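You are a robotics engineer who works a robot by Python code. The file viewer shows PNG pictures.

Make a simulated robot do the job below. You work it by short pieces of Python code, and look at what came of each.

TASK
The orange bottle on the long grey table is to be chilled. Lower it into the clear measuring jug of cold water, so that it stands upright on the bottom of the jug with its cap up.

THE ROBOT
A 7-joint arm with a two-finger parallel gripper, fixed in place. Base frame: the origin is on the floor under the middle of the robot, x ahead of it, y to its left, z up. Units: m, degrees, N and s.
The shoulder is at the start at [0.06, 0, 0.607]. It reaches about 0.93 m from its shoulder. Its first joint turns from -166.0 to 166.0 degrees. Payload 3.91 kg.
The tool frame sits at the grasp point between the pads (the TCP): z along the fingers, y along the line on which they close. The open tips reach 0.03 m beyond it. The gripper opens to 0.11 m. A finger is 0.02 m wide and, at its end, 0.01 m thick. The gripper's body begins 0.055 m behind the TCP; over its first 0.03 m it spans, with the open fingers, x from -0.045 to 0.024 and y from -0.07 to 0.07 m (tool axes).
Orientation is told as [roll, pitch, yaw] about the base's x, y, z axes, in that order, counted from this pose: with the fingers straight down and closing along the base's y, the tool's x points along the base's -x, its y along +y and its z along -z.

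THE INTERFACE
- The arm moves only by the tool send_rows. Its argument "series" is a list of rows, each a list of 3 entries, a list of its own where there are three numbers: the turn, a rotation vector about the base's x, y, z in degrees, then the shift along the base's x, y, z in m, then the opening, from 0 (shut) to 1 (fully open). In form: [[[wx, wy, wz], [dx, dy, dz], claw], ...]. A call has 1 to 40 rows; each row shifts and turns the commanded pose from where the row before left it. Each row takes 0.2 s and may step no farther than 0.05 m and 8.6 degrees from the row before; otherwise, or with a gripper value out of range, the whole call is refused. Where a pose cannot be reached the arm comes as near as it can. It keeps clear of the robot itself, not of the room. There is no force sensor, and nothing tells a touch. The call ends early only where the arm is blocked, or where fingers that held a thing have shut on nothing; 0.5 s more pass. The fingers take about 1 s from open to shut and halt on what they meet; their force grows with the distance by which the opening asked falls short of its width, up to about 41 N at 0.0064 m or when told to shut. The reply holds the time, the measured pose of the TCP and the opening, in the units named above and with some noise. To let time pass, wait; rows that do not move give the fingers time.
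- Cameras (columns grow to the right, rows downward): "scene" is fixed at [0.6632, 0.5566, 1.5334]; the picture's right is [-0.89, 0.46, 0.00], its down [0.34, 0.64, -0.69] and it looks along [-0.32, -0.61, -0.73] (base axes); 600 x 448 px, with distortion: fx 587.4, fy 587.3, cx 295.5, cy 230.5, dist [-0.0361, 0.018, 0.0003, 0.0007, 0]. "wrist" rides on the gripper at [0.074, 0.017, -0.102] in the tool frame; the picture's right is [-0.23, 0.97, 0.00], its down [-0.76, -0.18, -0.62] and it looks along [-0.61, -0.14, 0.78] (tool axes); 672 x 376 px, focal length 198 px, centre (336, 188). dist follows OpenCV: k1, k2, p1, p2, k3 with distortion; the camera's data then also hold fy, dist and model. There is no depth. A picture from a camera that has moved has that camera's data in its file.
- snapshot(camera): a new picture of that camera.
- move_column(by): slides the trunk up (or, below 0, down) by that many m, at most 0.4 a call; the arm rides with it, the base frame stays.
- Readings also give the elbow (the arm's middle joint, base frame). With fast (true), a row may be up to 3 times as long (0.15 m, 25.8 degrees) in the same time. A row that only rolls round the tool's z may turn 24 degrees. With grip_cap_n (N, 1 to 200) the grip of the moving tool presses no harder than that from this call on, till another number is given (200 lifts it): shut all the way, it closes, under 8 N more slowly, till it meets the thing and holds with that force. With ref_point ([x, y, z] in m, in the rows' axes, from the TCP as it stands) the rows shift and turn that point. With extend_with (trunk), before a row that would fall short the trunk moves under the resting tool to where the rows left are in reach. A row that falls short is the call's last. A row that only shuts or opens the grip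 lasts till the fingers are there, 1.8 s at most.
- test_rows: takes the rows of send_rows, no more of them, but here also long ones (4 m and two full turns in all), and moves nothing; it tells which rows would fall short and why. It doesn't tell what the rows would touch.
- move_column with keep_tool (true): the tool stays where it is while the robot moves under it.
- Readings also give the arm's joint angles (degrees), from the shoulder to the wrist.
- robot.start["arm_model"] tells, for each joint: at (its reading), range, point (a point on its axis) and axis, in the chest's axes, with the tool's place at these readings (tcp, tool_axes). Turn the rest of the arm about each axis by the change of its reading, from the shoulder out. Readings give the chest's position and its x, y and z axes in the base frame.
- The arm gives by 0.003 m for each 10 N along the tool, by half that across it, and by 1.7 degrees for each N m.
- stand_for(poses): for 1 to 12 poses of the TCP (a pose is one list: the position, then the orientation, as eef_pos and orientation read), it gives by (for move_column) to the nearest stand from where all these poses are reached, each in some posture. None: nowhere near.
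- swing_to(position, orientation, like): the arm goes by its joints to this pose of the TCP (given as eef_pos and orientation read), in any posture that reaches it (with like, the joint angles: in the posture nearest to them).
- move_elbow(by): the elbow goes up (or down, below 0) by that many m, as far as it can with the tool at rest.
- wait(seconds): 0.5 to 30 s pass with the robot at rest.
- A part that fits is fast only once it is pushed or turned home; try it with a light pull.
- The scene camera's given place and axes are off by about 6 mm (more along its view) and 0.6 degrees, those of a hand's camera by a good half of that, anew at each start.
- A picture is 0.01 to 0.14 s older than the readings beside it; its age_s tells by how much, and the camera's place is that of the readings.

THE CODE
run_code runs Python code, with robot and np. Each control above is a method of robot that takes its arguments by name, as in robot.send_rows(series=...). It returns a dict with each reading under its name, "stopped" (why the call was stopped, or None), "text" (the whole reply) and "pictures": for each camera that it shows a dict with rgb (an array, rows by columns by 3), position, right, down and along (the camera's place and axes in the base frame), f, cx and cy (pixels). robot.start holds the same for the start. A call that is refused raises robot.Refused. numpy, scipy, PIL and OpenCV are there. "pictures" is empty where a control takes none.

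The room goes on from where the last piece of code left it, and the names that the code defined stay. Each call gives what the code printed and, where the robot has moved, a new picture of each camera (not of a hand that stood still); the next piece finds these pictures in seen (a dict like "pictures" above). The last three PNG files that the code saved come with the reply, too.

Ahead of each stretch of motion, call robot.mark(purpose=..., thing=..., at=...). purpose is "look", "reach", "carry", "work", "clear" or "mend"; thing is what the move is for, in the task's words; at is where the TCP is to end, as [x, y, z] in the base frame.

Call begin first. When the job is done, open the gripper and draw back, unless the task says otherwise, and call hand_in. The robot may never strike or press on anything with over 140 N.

Request:
begin()

```text
The code runs in /workdir/runs/start0.
t: 0.0
eef_pos: [0.3107, 0.1215, 0.9593]
orientation: [0.0, 0.0, 0.0]
gripper_width: 0.1099
joint angles: [-25.8, -8.7, -0.1, 73.4, 0.0, 115.2, 25.7]
elbow: [0.0428, -0.008, 0.9829]
trunk travel left (down, up): [-0.162, 0.028]
chest position: [0.0003, 0.0011, 0.6064]
chest axes: [[1.0, -0.0002, -0.0004], [0.0002, 1.0, -0.0015], [0.0004, 0.0015, 1.0]]
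at 0 s; pictures: scene, wrist
```

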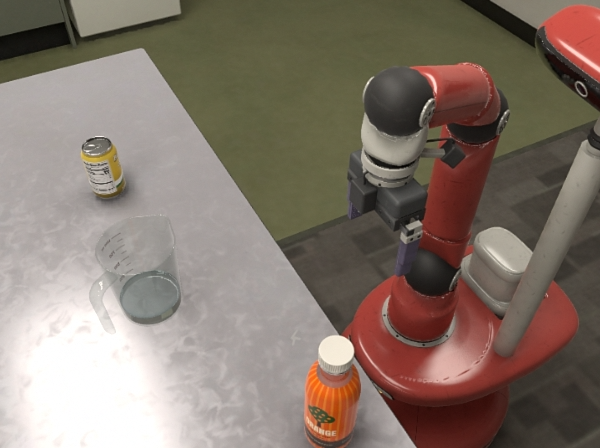

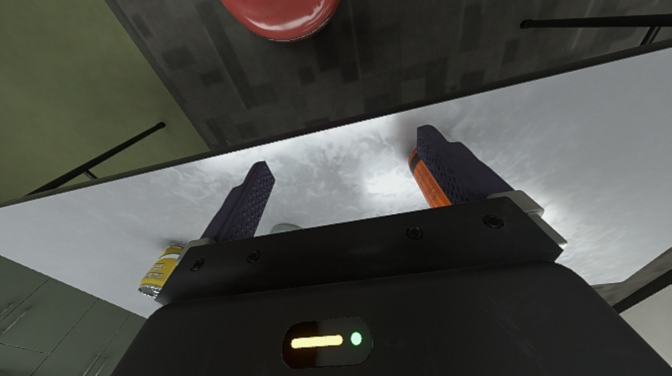

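```python
import numpy as np, cv2
from PIL import Image
s=robot.start
for k,v in s.items():
    if k not in('pictures',): print(k, v)
for c,p in s['pictures'].items():
    print(c,{k:v for k,v in p.items() if k!='rgb'})
def up(im,box,k,name):
    x0,y0,x1,y1=box
    a=cv2.resize(im[y0:y1,x0:x1],None,fx=k,fy=k,interpolation=cv2.INTER_CUBIC)
    Image.fromarray(a).save(name)
S0=s['pictures']['scene'];W0=s['pictures']['wrist']
up(S0['rgb'],(70,120,210,350),5,'a.png')
up(S0['rgb'],(270,320,400,448),7,'b.png')
up(W0['rgb'],(0,0,672,376),2,'c.png')
```

```text
stopped None
text t: 0.0
eef_pos: [0.3107, 0.1215, 0.9593]
orientation: [0.0, 0.0, 0.0]
gripper_width: 0.1099
joint angles: [-25.8, -8.7, -0.1, 73.4, 0.0, 115.2, 25.7]
elbow: [0.0428, -0.008, 0.9829]
trunk travel left (down, up): [-0.162, 0.028]
chest position: [0.0003, 0.0011, 0.6064]
chest axes: [[1.0, -0.0002, -0.0004], [0.0002, 1.0, -0.0015], [0.0004, 0.0015, 1.0]]
t 0.0
eef_pos [0.3107, 0.1215, 0.9593]
orientation [0.0, 0.0, 0.0]
gripper_width 0.1099
joint angles [-25.8, -8.7, -0.1, 73.4, 0.0, 115.2, 25.7]
elbow [0.0428, -0.008, 0.9829]
trunk travel left (down, up) [-0.162, 0.028]
chest position [0.0003, 0.0011, 0.6064]
chest axes [[1.0, -0.0002, -0.0004], [0.0002, 1.0, -0.0015], [0.0004, 0.0015, 1.0]]
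arm_model {'at': [-25.79, -8.68, -0.11, 73.38, 0.05, 115.16, 25.72], 'range': [[-164.0, 164.0], [-84.0, 118.0], [-147.0, 147.0], [2.0, 147.0], [-164.0, 164.0], [-115.0, 115.0], [-172.0, 172.0]], 'point': [[0.0598, -0.0006, -0.1673], [0.0597, -0.0009, 0.0002], [0.0444, -0.0084, 0.1113], [0.0426, -0.0097, 0.3761], [0.1181, 0.0264, 0.4578], [0.3095, 0.1183, 0.5584], [0.3097, 0.1185, 0.4884]], 'axis': [[0.0004, 0.0015, -1.0], [-0.435, 0.9004, 0.0011], [-0.1362, -0.0671, 0.9884], [-0.4333, 0.9012, 0.0014], [0.8147, 0.391, 0.4281], [-0.4336, 0.9011, 0.0021], [0.002, 0.0033, -1.0]], 'slides': [False, False, False, False, False, False, False], 'tcp': [0.3099, 0.119, 0.3534], 'tool_axes': [[-1.0, 0.0004, -0.002], [0.0004, 1.0, 0.0033], [0.002, 0.0033, -1.0]]}
scene {'position': array([0.6632, 0.5566, 1.5334]), 'right': array([-0.8855,  0.4647,  0.    ]), 'down': array([ 0.3378,  0.6437, -0.6867]), 'along': array([-0.3191, -0.6081, -0.7269]), 'f': 587.4, 'cx': 295.5, 'cy': 230.5, 'fy': 587.3, 'dist': array([-0.0361,  0.018 ,  0.0003,  0.0007,  0.    ]), 'model': 'radial', 'age_s': 0.04}
wrist {'position': array([0.2369, 0.1393, 1.0608]), 'right': array([ 2.279e-01,  9.737e-01, -3.000e-04]), 'down': array([ 0.7611, -0.178 ,  0.6238]), 'along': array([ 0.6073, -0.1425, -0.7816]), 'f': 197.5, 'cx': 336.0, 'cy': 188.0, 'age_s': 0.037}
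at 0 s; pictures: a.png, b.png, c.png
```

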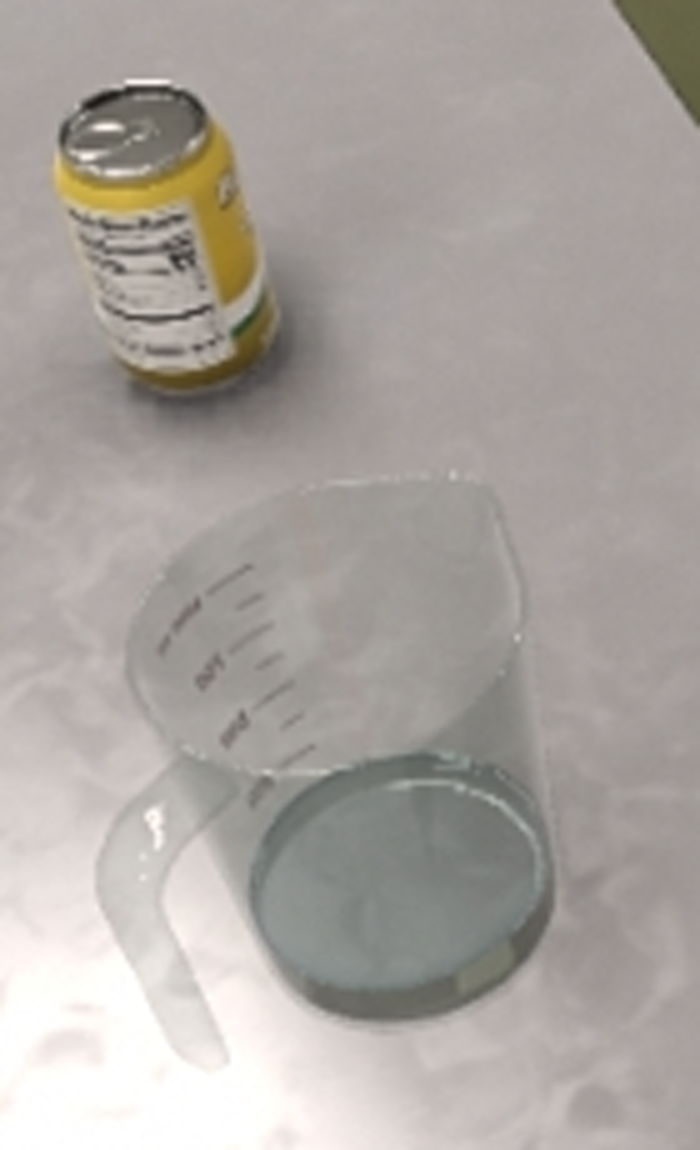

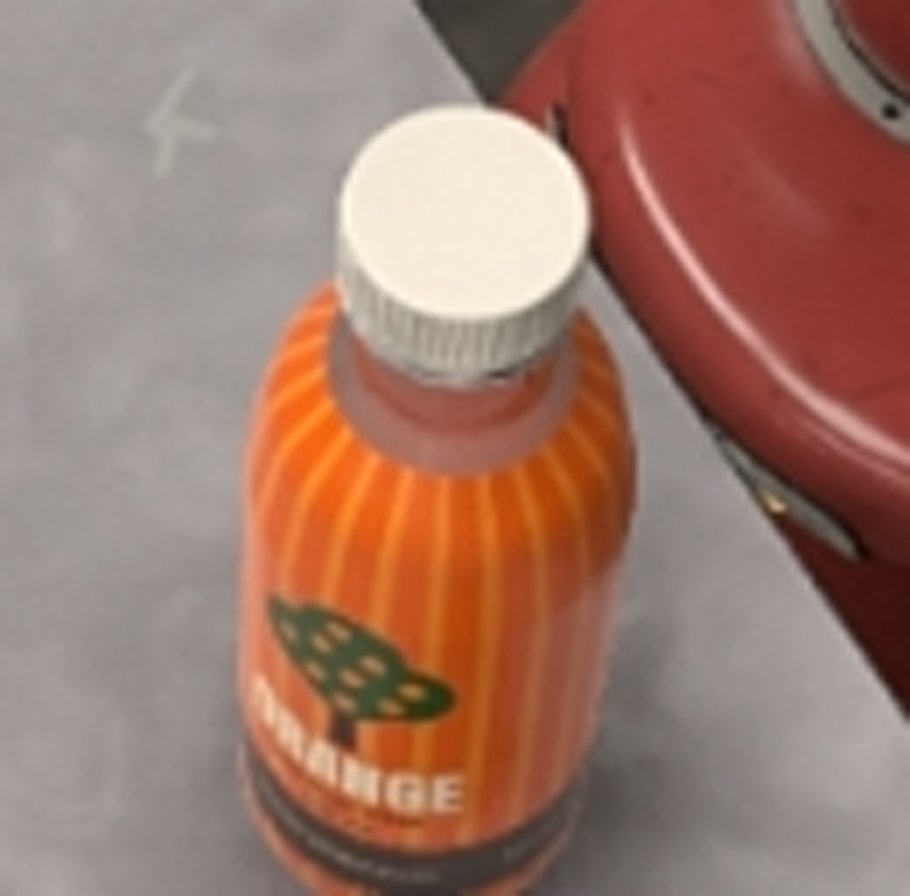

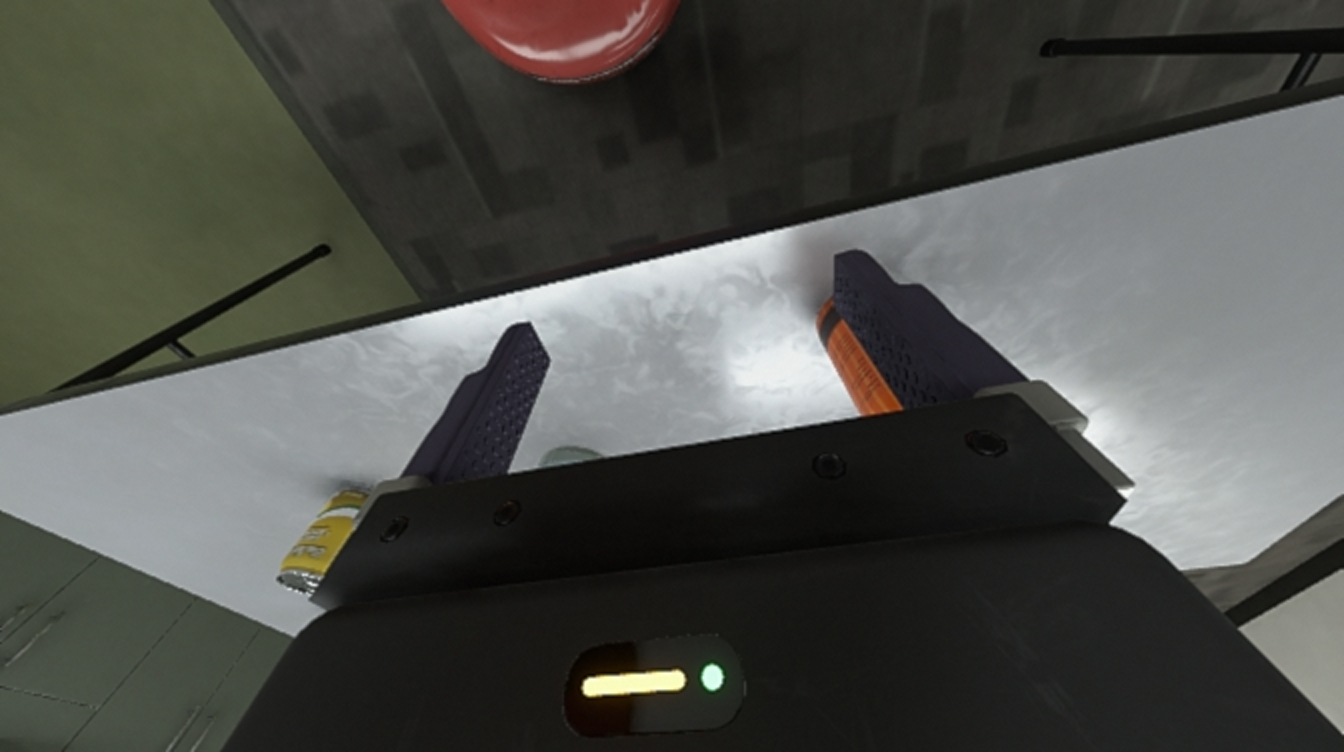

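```python
def ray(P,u,v):
    if 'dist' in P:
        K=np.array([[P['f'],0,P['cx']],[0,P['fy'],P['cy']],[0,0,1]])
        x,y=cv2.undistortPoints(np.array([[[u,v]]],float),K,np.array(P['dist']))[0,0]
    else: x,y=(u-P['cx'])/P['f'],(v-P['cy'])/P['f']
    d=x*P['right']+y*P['down']+P['along']
    return np.array(P['position']),d/np.linalg.norm(d)
def proj(P,X):
    X=np.atleast_2d(X)-P['position']
    z=X@P['along'];x=X@P['right']/z;y=X@P['down']/z
    if 'dist' in P:
        k1,k2,p1,p2,k3=P['dist'];r2=x*x+y*y;g=1+k1*r2+k2*r2*r2
        x,y=x*g+2*p1*x*y+p2*(r2+2*x*x),y*g+p1*(r2+2*y*y)+2*p2*x*y
    return np.c_[P['cx']+P['f']*x,P['cy']+P.get('fy',P['f'])*y]
def onz(P,u,v,z):
    o,d=ray(P,u,v);return o+d*(z-o[2])/d[2]
def tri(*rs):
    A=sum(np.eye(3)-np.outer(d,d) for o,d in rs);b=sum((np.eye(3)-np.outer(d,d))@o for o,d in rs)
    X=np.linalg.solve(A,b);return X,[np.linalg.norm(np.cross(X-o,d)) for o,d in rs]
def avg(cam,n=8):
    ps=[robot.snapshot(camera=cam)['pictures'][cam] for i in range(n)]
    P=dict(ps[-1]);P['rgb']=np.mean([p['rgb'] for p in ps],0).round().astype(np.uint8)
    for k in('position','right','down','along'):P[k]=np.mean([p[k] for p in ps],0)
    return P
S0=avg('scene');W0=avg('wrist')
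# table edge
o1,a=ray(S0,143,48.5);_,b=ray(S0,416,447);n1=np.cross(a,b)
o2,a=ray(W0,0,206.5);_,b=ray(W0,671,46);n2=np.cross(a,b)
for y in(-0.4,0,0.3):
    print(y,np.linalg.solve([n1,n2,[0,1,0]],[n1@o1,n2@o2,y]))
print('can top',tri(ray(S0,96.4,145.5),ray(W0,150,291)))
for z in (0.7,0.72,0.74,0.76):
    print(z,onz(S0,151,300,z),onz(S0,109,187,z),onz(S0,329,432,z))
print(proj(S0,[[0.3107,0.1215+.06,0.9293],[0.3107,0.1215-.06,0.9293]]))
up(S0['rgb'],(330,140,450,290),7,'a.png')
up(S0['rgb'],(80,205,200,340),8,'b.png')
up(W0['rgb'],(120,110,480,310),4,'c.png')
```

```text
-0.4 [ 0.36277986 -0.4         0.74132299]
0 [0.35978153 0.         0.73834992]
0.3 [0.35753278 0.3        0.73612011]
can top (array([ 0.59073478, -0.37558569,  0.85561958]), [np.float64(0.0014544332006331128), np.float64(0.0014544332006330243)])
0.7 [ 0.60081787 -0.10979539  0.7       ] [ 0.58692844 -0.43512701  0.7       ] [0.44400166 0.24529891 0.7       ]
0.72 [ 0.60231492 -0.09380318  0.72      ] [ 0.58875881 -0.41132747  0.72      ] [0.449262   0.25276954 0.72      ]
0.74 [ 0.60381197 -0.07781097  0.74      ] [ 0.59058918 -0.38752792  0.74      ] [0.45452234 0.26024017 0.74      ]
0.76 [ 0.60530902 -0.06181876  0.76      ] [ 0.59241956 -0.36372838  0.76      ] [0.45978268 0.2677108  0.76      ]
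[[399.24817947 271.37347224]
 [352.02500519 214.70856926]]
at 0 s; pictures: a.png, b.png, c.png
```

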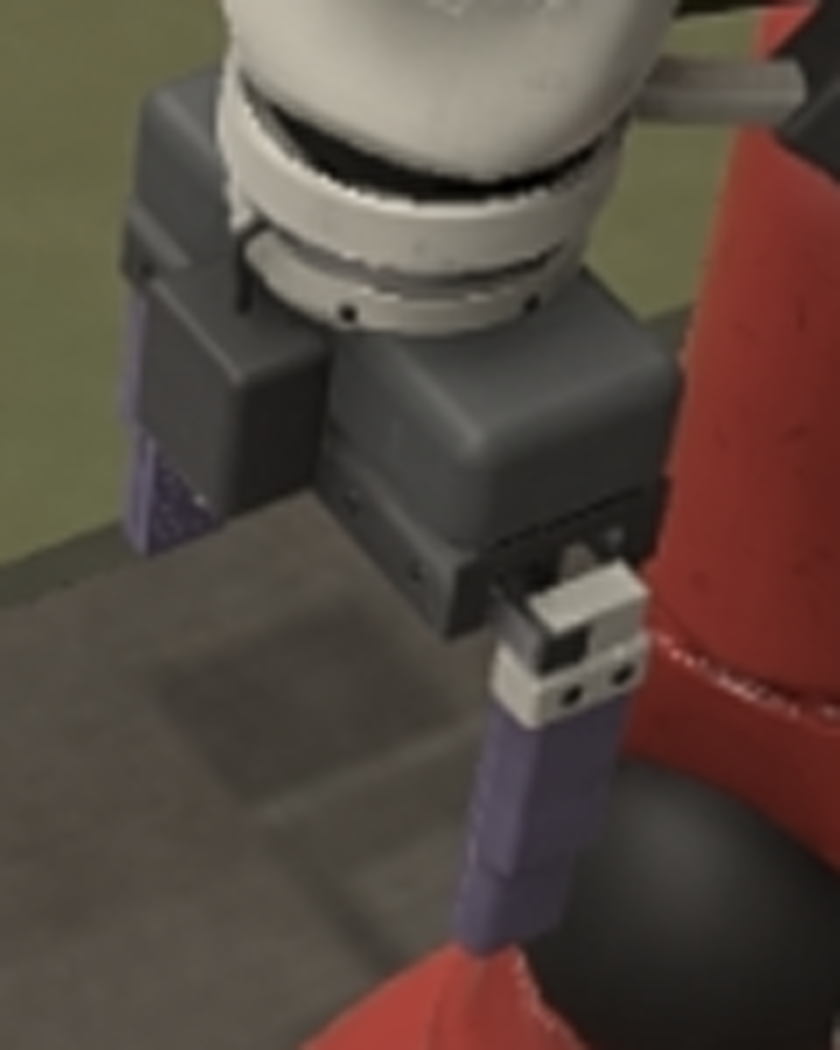

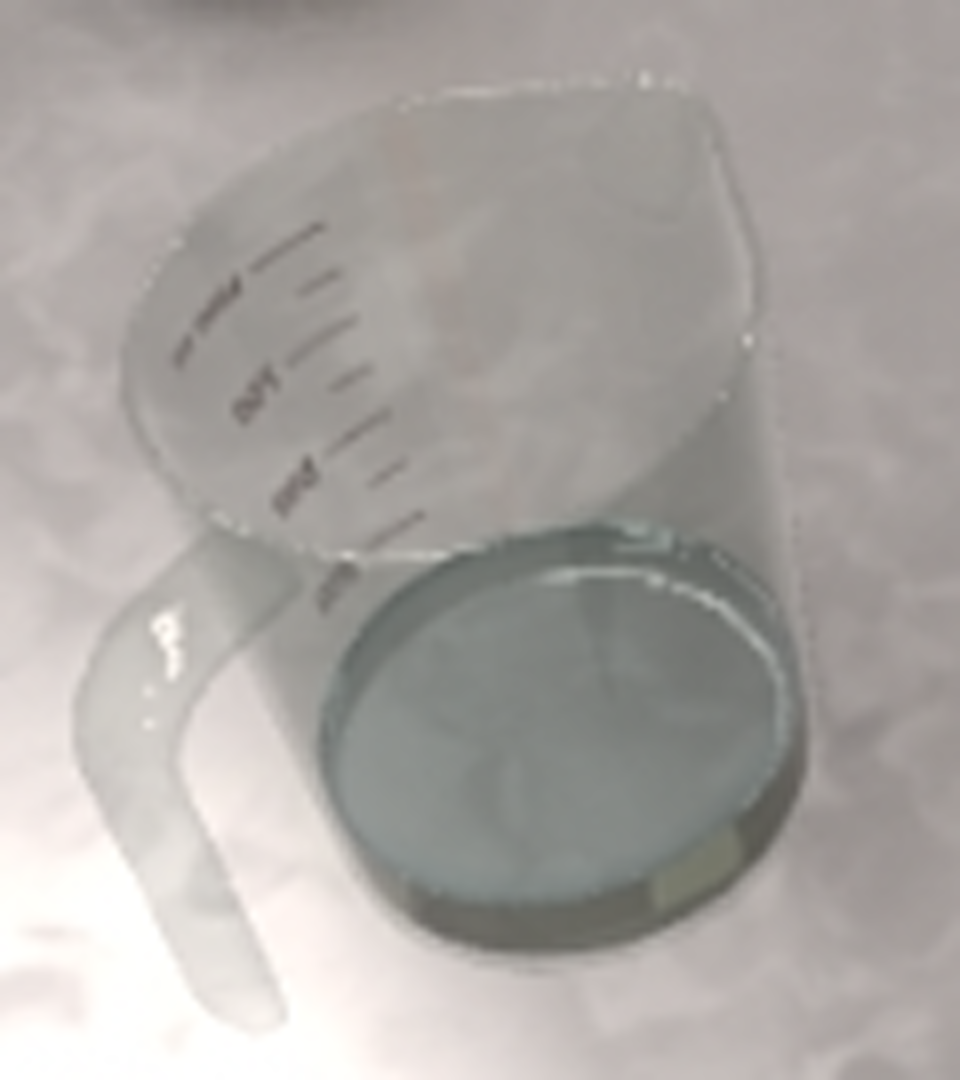

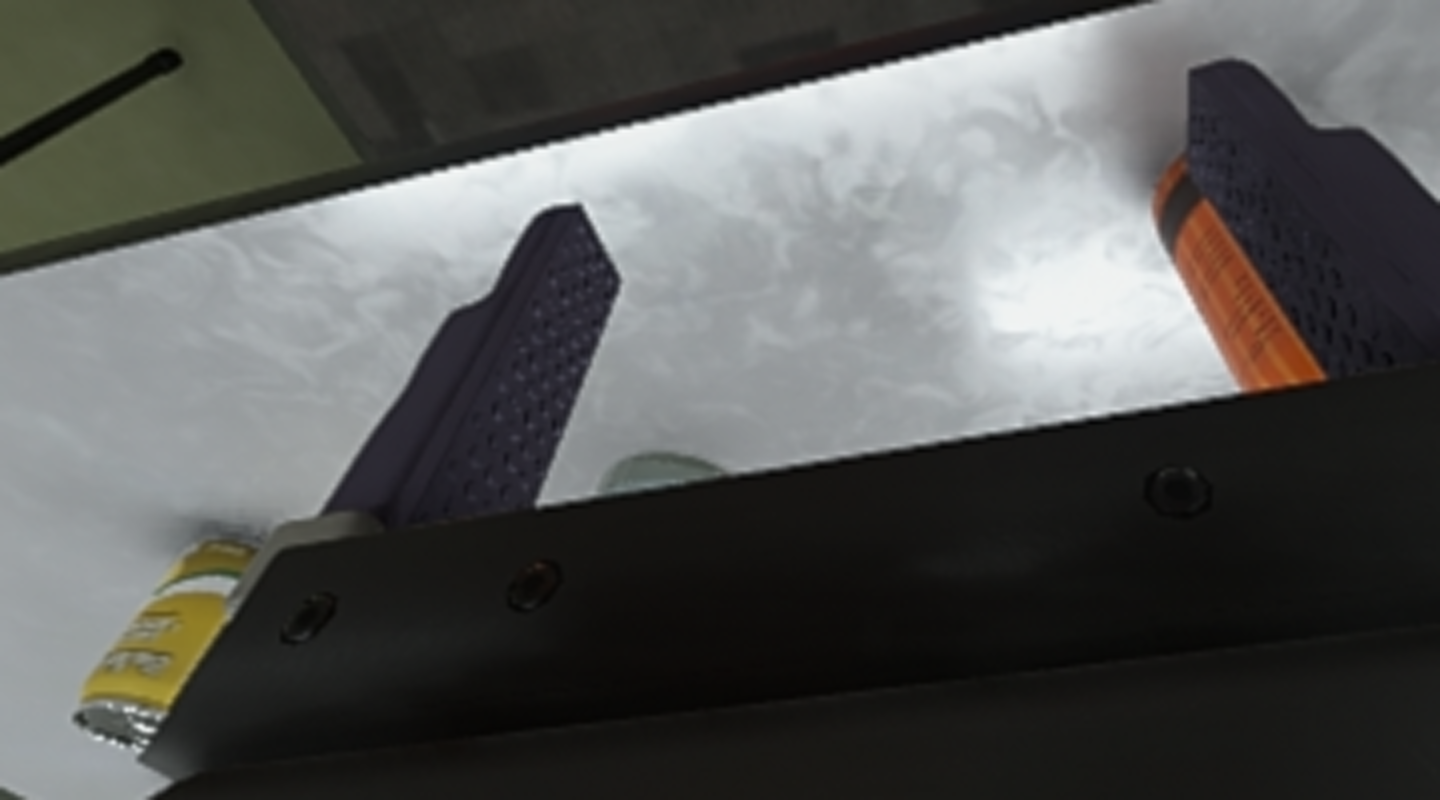

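```python
from scipy.optimize import least_squares
def px(pts,o,k): return (np.array(pts,float)+.5)/k-.5+np.array(o)
def cres(P,pts,c,z,r): return [np.linalg.norm(onz(P,*p,z)[:2]-c)-r for p in pts]
def sres(P,pts,c,r):
    out=[]
    for p in pts:
        o,d=ray(P,*p);n=np.array([-d[1],d[0]]);n/=np.linalg.norm(n);out.append(abs(n@(c-o[:2]))-r)
    return out
rim=px([(125,375),(145,295),(178,243),(280,155),(400,105),(150,455),(225,522),(345,556),(440,555),(620,495),(722,397),(748,340)],(80,205),8)
bot=px([(410,920),(470,947),(540,955),(620,945),(700,915),(770,855),(550,577),(610,570),(680,590),(745,635),(780,700),(450,620),(380,690)],(80,205),8)
r=least_squares(lambda p:cres(S0,rim,p[:2],p[2],p[3])+cres(S0,bot,p[:2],0.742,p[4]),[.6,-.08,.88,.06,.05]);print(r.x,np.round(r.fun*1000,1));J=r.x
cap=px([(341,211),(589,211),(465,104),(465,318)],(270,320),7)
sil=px([(243,500),(240,600),(238,720),(632,520),(612,640),(590,770)],(270,320),7)
silw=px([(1165,245),(1200,310),(1243,390)],(120,110),4)
r=least_squares(lambda p:cres(S0,cap,p[:2],p[2],p[3])+sres(S0,sil,p[:2],p[4])+sres(W0,silw,p[:2],p[4]),[.45,.26,.9,.02,.03]);print(r.x,np.round(r.fun*1000,1));B=r.x
def circ(c,z,r):
    t=np.linspace(0,2*np.pi,90);return np.c_[c[0]+r*np.cos(t),c[1]+r*np.sin(t),np.full(90,z)]
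def over(P,box,k,curves,name):
    x0,y0,x1,y1=box
    a=cv2.resize(P['rgb'][y0:y1,x0:x1],None,fx=k,fy=k,interpolation=cv2.INTER_CUBIC)
    for c in curves:
        q=(proj(P,c)-[x0,y0]+.5)*k-.5
        for p in q: cv2.circle(a,(int(round(p[0])),int(round(p[1]))),1,(0,0,255),-1)
    Image.fromarray(a).save(name)
cs=[circ(J[:2],J[2],J[3]),circ(J[:2],.742,J[4]),circ(B[:2],B[2],B[3]),circ(B[:2],B[2]-.016,B[3]),circ(B[:2],.745,B[4])]
over(S0,(80,205,200,340),6,cs,'a.png');over(S0,(270,320,400,448),6,cs,'b.png');over(W0,(120,110,480,310),4,cs,'c.png')
```

```text
[ 0.60349052 -0.07675976  0.88002695  0.05829966  0.04876101] [-0.1 -0.6 -0.7 -0.1  1.1 -0.3 -0.5 -0.7 -0.3  0.9  0.8  0.5 -0.6 -0.2
 -0.1  0.5  1.8  1.9  2.2  2.4 -0.5 -3.  -4.5  0.9 -0.9]
[0.45679848 0.2613688  0.95962611 0.0200037  0.03463814] [-0.1  0.1 -0.   0.  -0.   0.1  0.  -0.  -0.  -0.1  0.1 -0.  -0.1]
at 0 s; pictures: a.png, b.png, c.png
```

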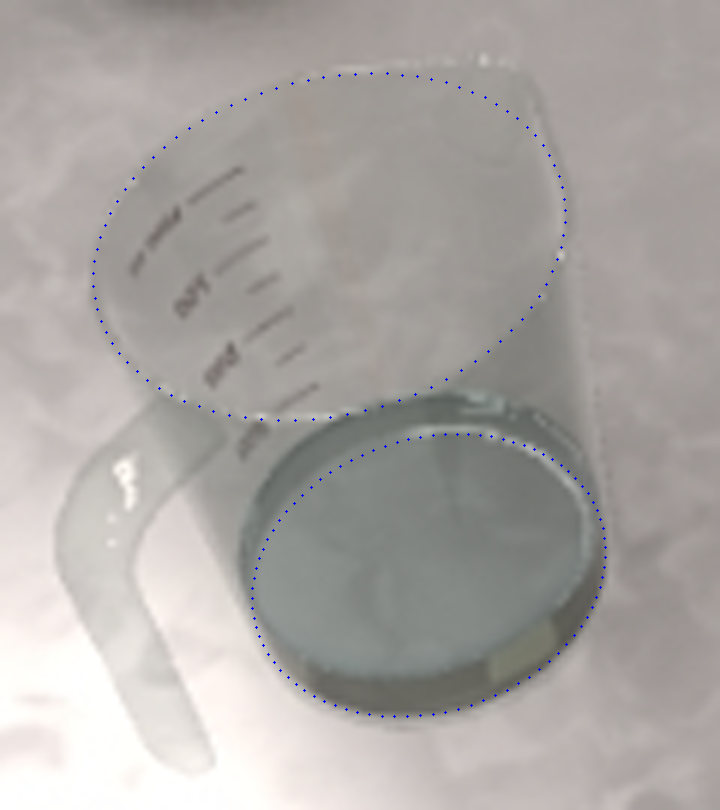

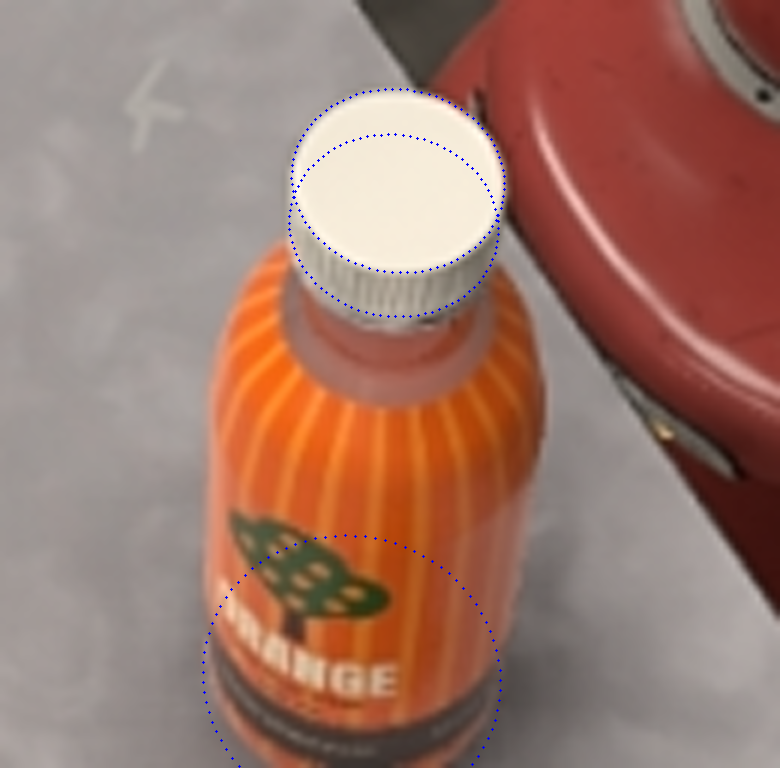

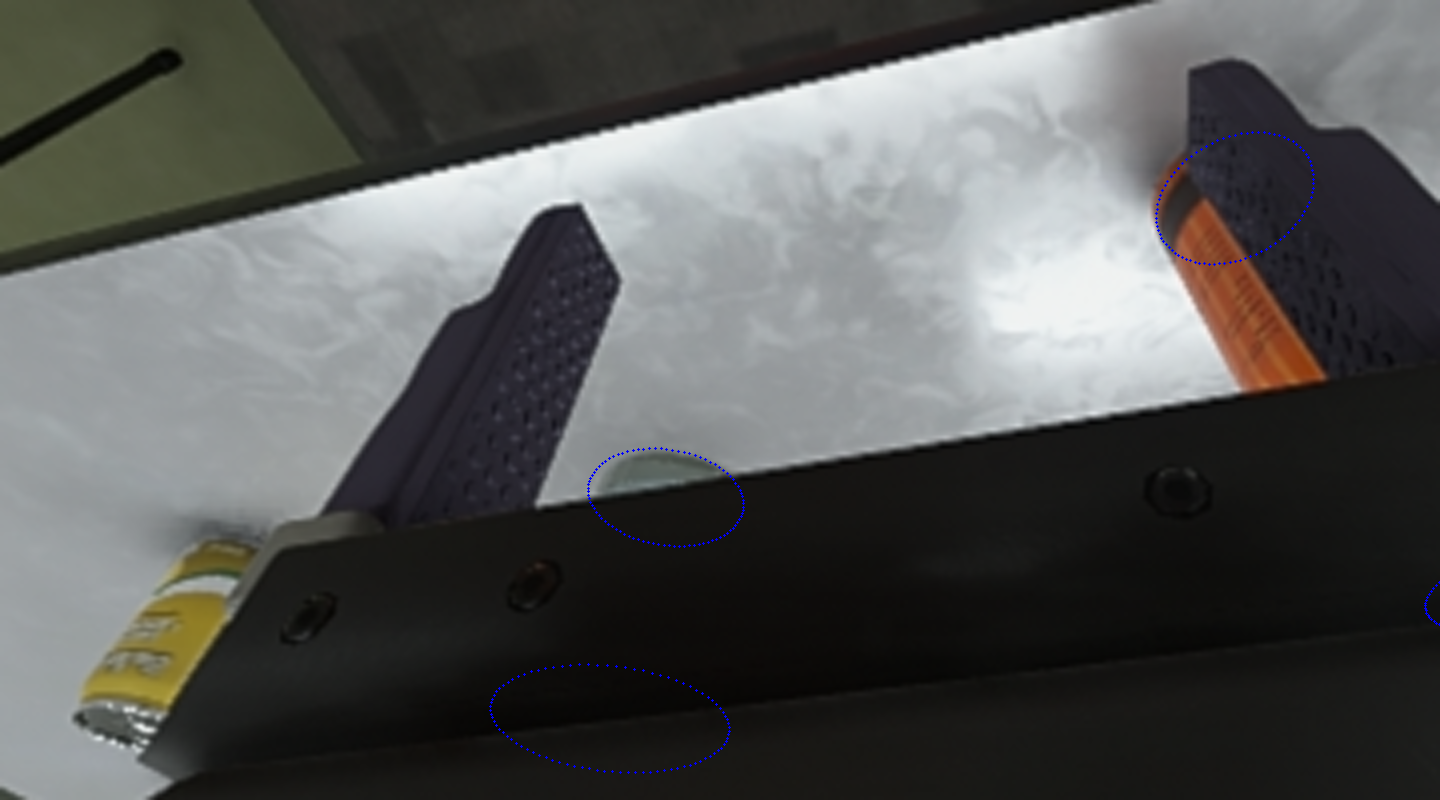

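```python
from scipy.spatial.transform import Rotation as Rot, Slerp
def R_(o): return Rot.from_euler('xyz',o,degrees=True)
T0=np.diag([-1.,1,-1])
def axes(o): return R_(o).as_matrix()@T0
cur=dict(p=np.array(s['eef_pos']),R=R_([0,0,0]),g=1.0)
def mkrows(ps,Rs,gs,c=None):
    c=c or cur;rows=[];p,R=c['p'],c['R']
    for q,Q,g in zip(ps,Rs,gs):
        rows.append([(Q*R.inv()).as_rotvec(degrees=True).tolist(),(np.array(q)-p).tolist(),float(g)]);p,R=np.array(q),Q
    return rows,dict(p=p,R=R,g=float(g))
def ease(n):
    t=np.arange(1,n+1)/n;return t*t*(3-2*t)
def line(p,o,g,n,c=None):
    c=c or cur;u=ease(n);sl=Slerp([0,1],Rot.concatenate([c['R'],R_(o)]))
    return mkrows([c['p']+(np.array(p)-c['p'])*a for a in u],[sl(min(a,1)) for a in u],[c['g']+(g-c['g'])*a for a in u],c)
G=np.array([B[0],B[1],B[2]-0.009])
for o in ([0,-70,25],[0,-65,25],[0,-70,15]):
    pre=G-0.09*axes(o)[:,2]
    r1,c1=line(pre,o,1,15);r2,c2=line(G,o,1,2,c1);r3,c3=line(G+[0,0,.175],o,1,4,c2)
    o2=[0,o[1],0]
    r4,c4=line([J[0],J[1],G[2]+.175],o2,1,8,c3);r5,c5=line([J[0],J[1],G[2]],o2,1,4,c4)
    print(o,pre,robot.test_rows(series=r1+r2+r3+r4+r5)['text'])
cs=[circ(B[:2],.775,B[4]),circ(B[:2],.79,B[4])]
over(S0,(270,320,400,448),6,cs,'b.png');over(W0,(390,120,480,220),8,cs,'c.png')
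```

```text
[0, -70, 25] [0.38014991 0.22562698 0.98140792] every row is in reach
[0, -65, 25] [0.38287304 0.2268968  0.98866175] every row is in reach
[0, -70, 15] [0.37510787 0.23947987 0.98140792] every row is in reach
at 0 s; pictures: scene, wrist, b.png, c.png
```

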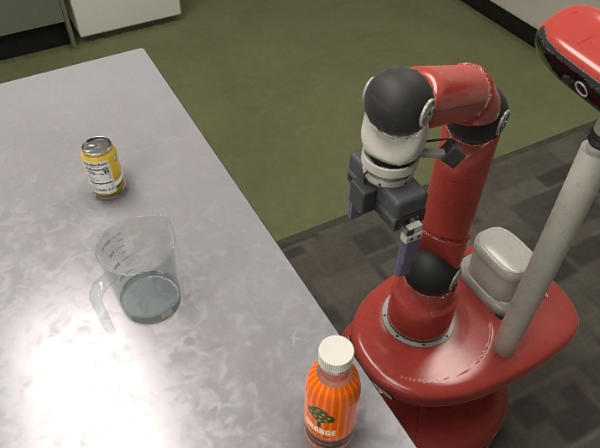

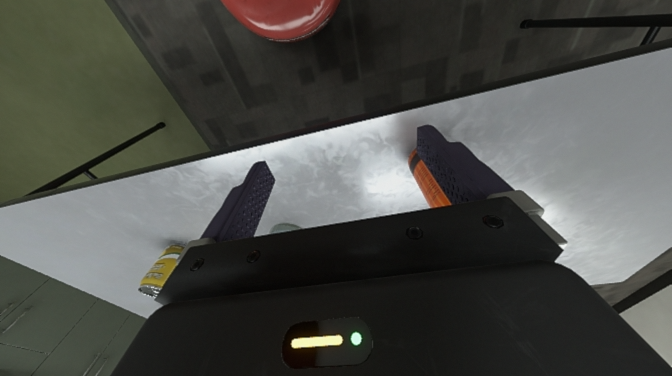

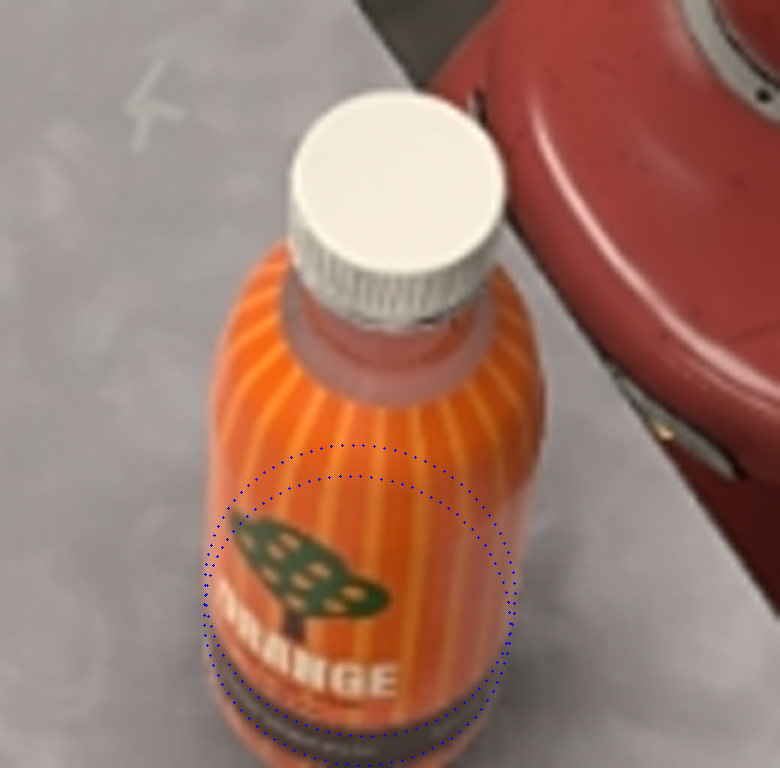

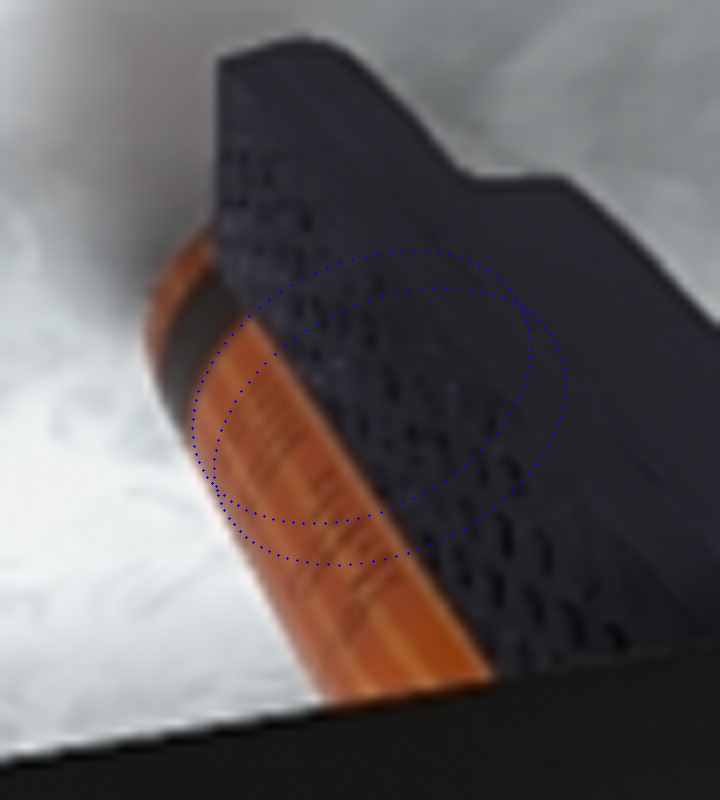

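```python
O1=[0,-70,22]
pre=np.array([0.366,0.222,0.972])
rows,c1=line(pre,O1,0.85,14)
print(max(np.linalg.norm(r[0]) for r in rows), robot.test_rows(series=rows)['text'])
robot.mark(purpose='reach',thing='orange bottle',at=[0.454,0.256,0.94])
r=robot.send_rows(series=rows);cur=c1;print(r['text']);r1=r
S1=avg('scene');W1=avg('wrist')
up(W1['rgb'],(0,0,672,376),2,'c.png')
```

```text
7.763196464865377 every row is in reach
t: 3.9
eef_pos: [0.3647, 0.2222, 0.9715]
orientation: [0.0, -70.0, 22.0]
gripper_width: 0.0941
joint angles: [-24.9, -29.1, 12.4, 109.6, -20.5, 32.3, 28.1]
elbow: [-0.0771, -0.0573, 0.9525]
joints allow a turn about the tool's z of: [130.0, -230.0]
trunk travel left (down, up): [-0.162, 0.028]
chest position: [-0.0002, 0.001, 0.6064]
chest axes: [[1.0, 0.0, 0.0005], [0.0, 1.0, -0.0014], [-0.0005, 0.0014, 1.0]]
at 4 s; pictures: scene, wrist, c.png
```

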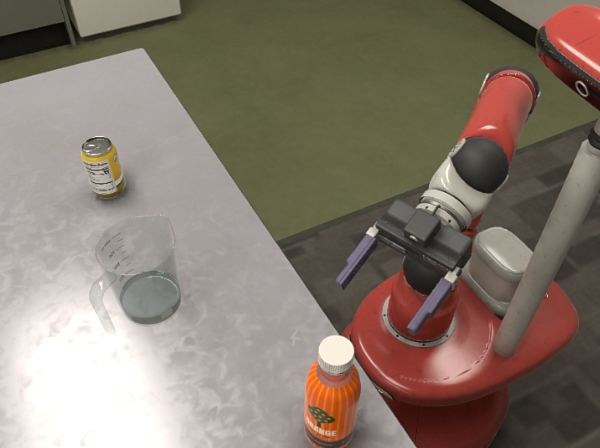

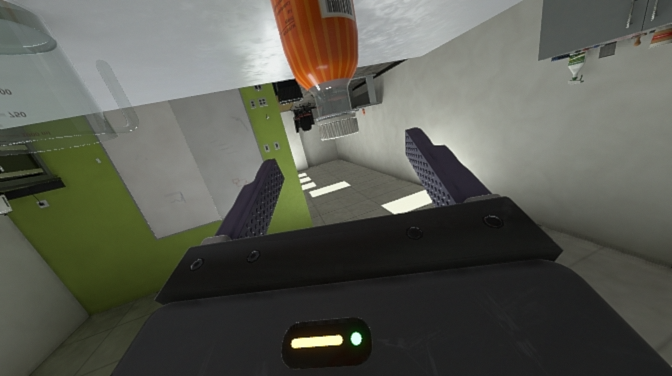

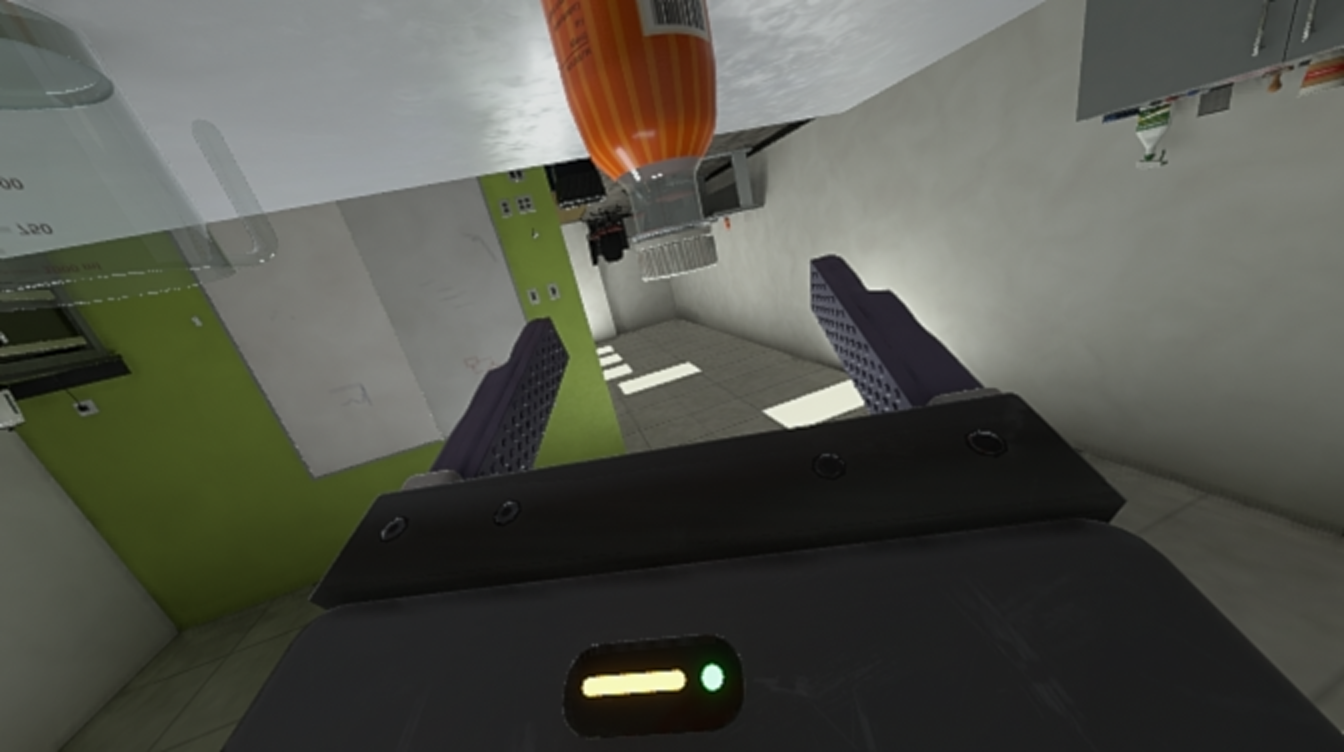

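```python
def fing(r):
    A=axes(r['orientation']);p=np.array(r['eef_pos']);w=r['gripper_width']/2;out=[]
    for sg in(-1,1):
        for x in(-.01,.01):
            out.append(np.array([p+A@[x,sg*w,z] for z in np.linspace(-.03,.03,25)]))
        out.append(np.array([p+A@[x,sg*w,.03] for x in np.linspace(-.01,.01,10)]))
    return out
cs=[circ(J[:2],J[2],J[3]),circ(J[:2],.742,J[4]),circ(B[:2],B[2],B[3]),circ(B[:2],B[2]-.016,B[3])]+fing(r1)
over(W1,(240,40,460,200),6,cs,'a.png');over(W1,(0,0,160,170),6,cs,'b.png');over(S1,(310,210,470,380),7,cs,'c.png')
print(tri(ray(S1,336.0,349.7),ray(W1,340,134.5)))
```

```text
(array([0.45239725, 0.25662728, 0.94752162]), [np.float64(0.0009869924322848523), np.float64(0.0009869924322849079)])
at 4 s; pictures: a.png, b.png, c.png
```

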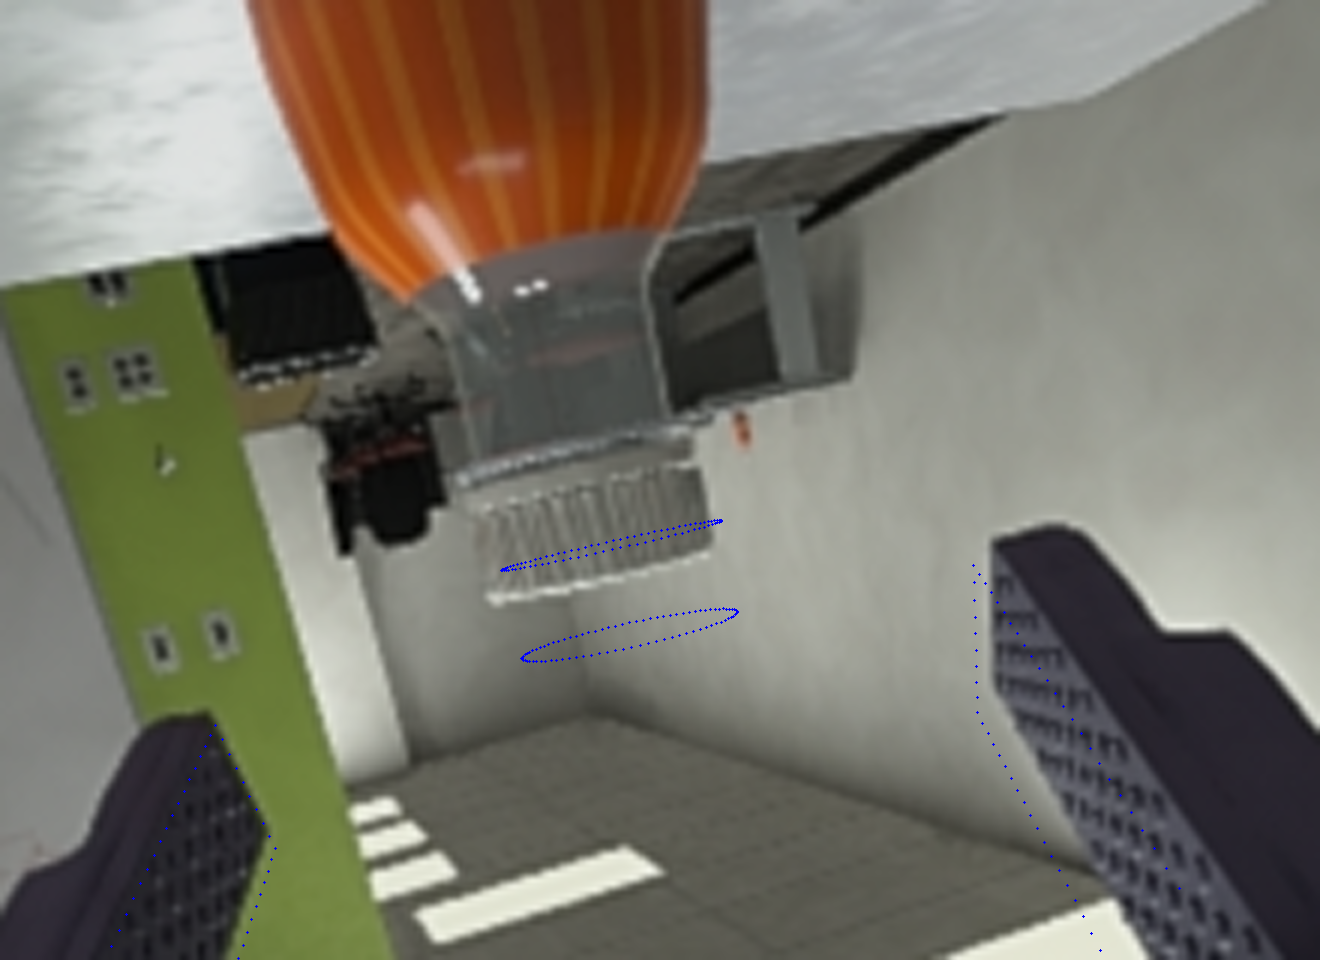

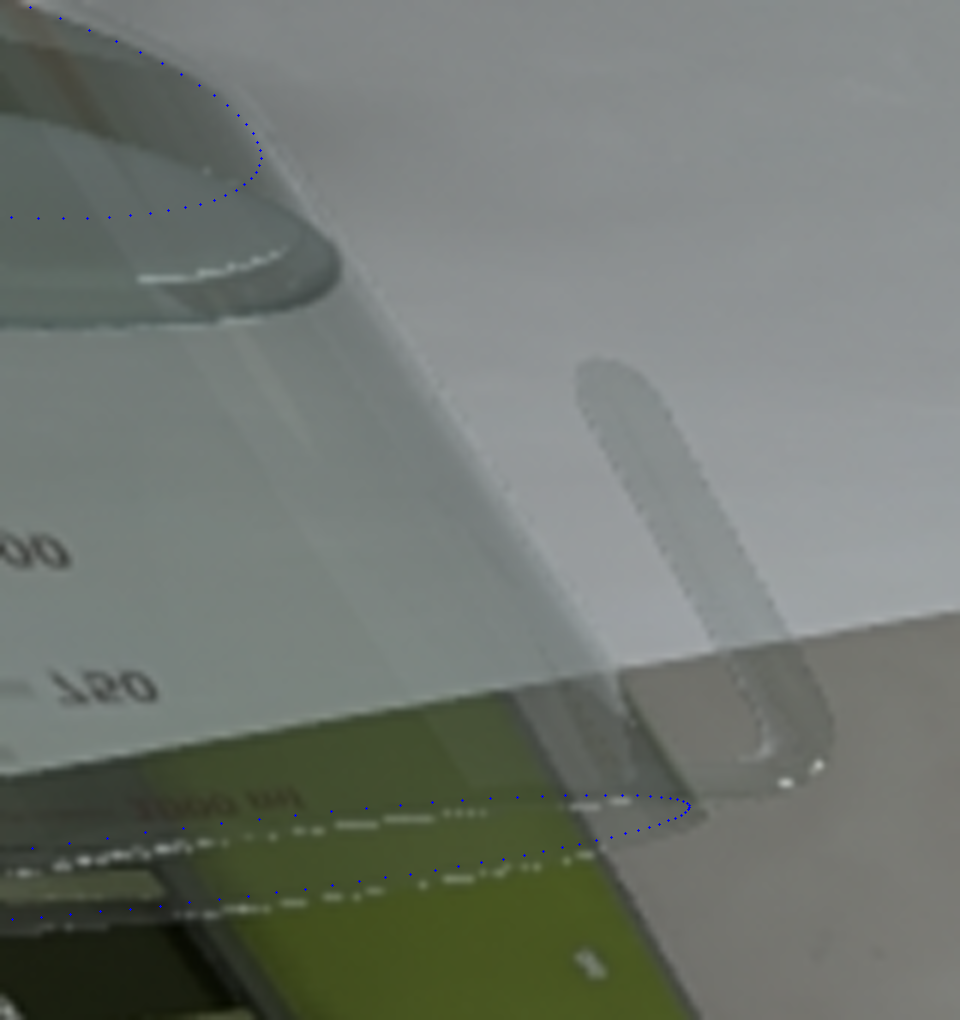

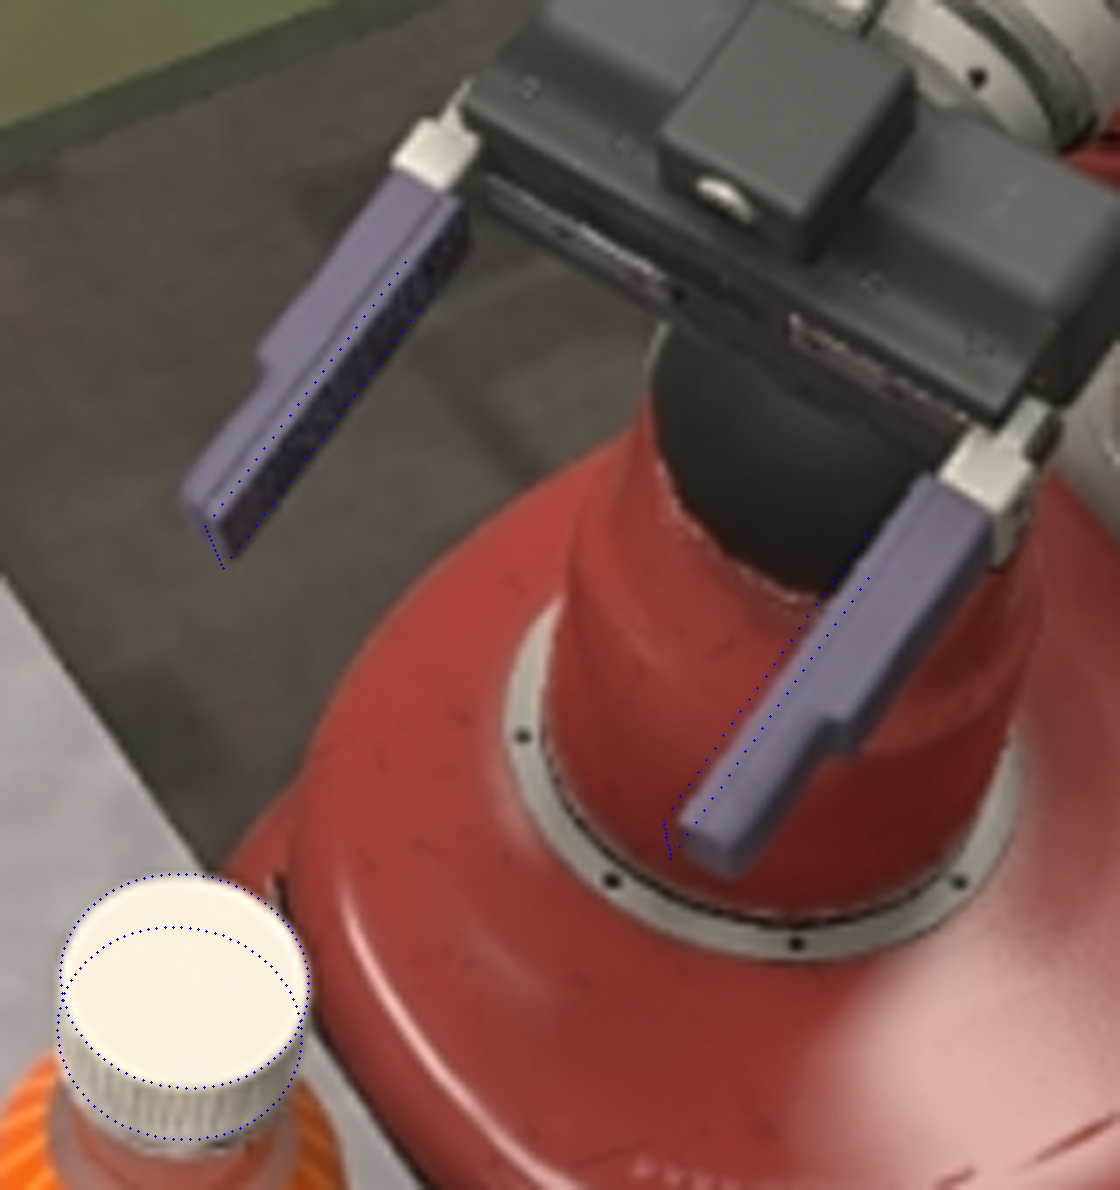

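```python
off=np.array([0.001,0,0.0004])
G=np.array([0.4543,0.2563,0.9405])
rows,c1=line(G+off,O1,0.56,6)
rows.append([[0,0,0],[0,0,0],0.0]);c1['g']=0.0
robot.mark(purpose='reach',thing='orange bottle',at=G.tolist())
r=robot.send_rows(series=rows);cur=c1;print(r['text']);r2=r
S2=avg('scene');W2=avg('wrist')
cs=fing(r2)
over(W2,(220,40,480,240),5,cs,'a.png');over(S2,(280,250,440,448),5,cs,'c.png')
```

```text
t: 7.1
eef_pos: [0.4557, 0.2568, 0.9407]
orientation: [-0.6, -70.0, 22.4]
gripper_width: 0.0396
joint angles: [-17.8, -16.3, 16.6, 106.2, -25.5, 22.6, 32.1]
elbow: [-0.012, -0.0143, 0.9734]
joints allow a turn about the tool's z of: [160.0, -230.0]
trunk travel left (down, up): [-0.162, 0.028]
chest position: [0.0004, 0.0013, 0.6063]
chest axes: [[1.0, 0.0, -0.0005], [0.0, 1.0, -0.0019], [0.0005, 0.0019, 1.0]]
at 7 s; pictures: scene, wrist, a.png, c.png
```

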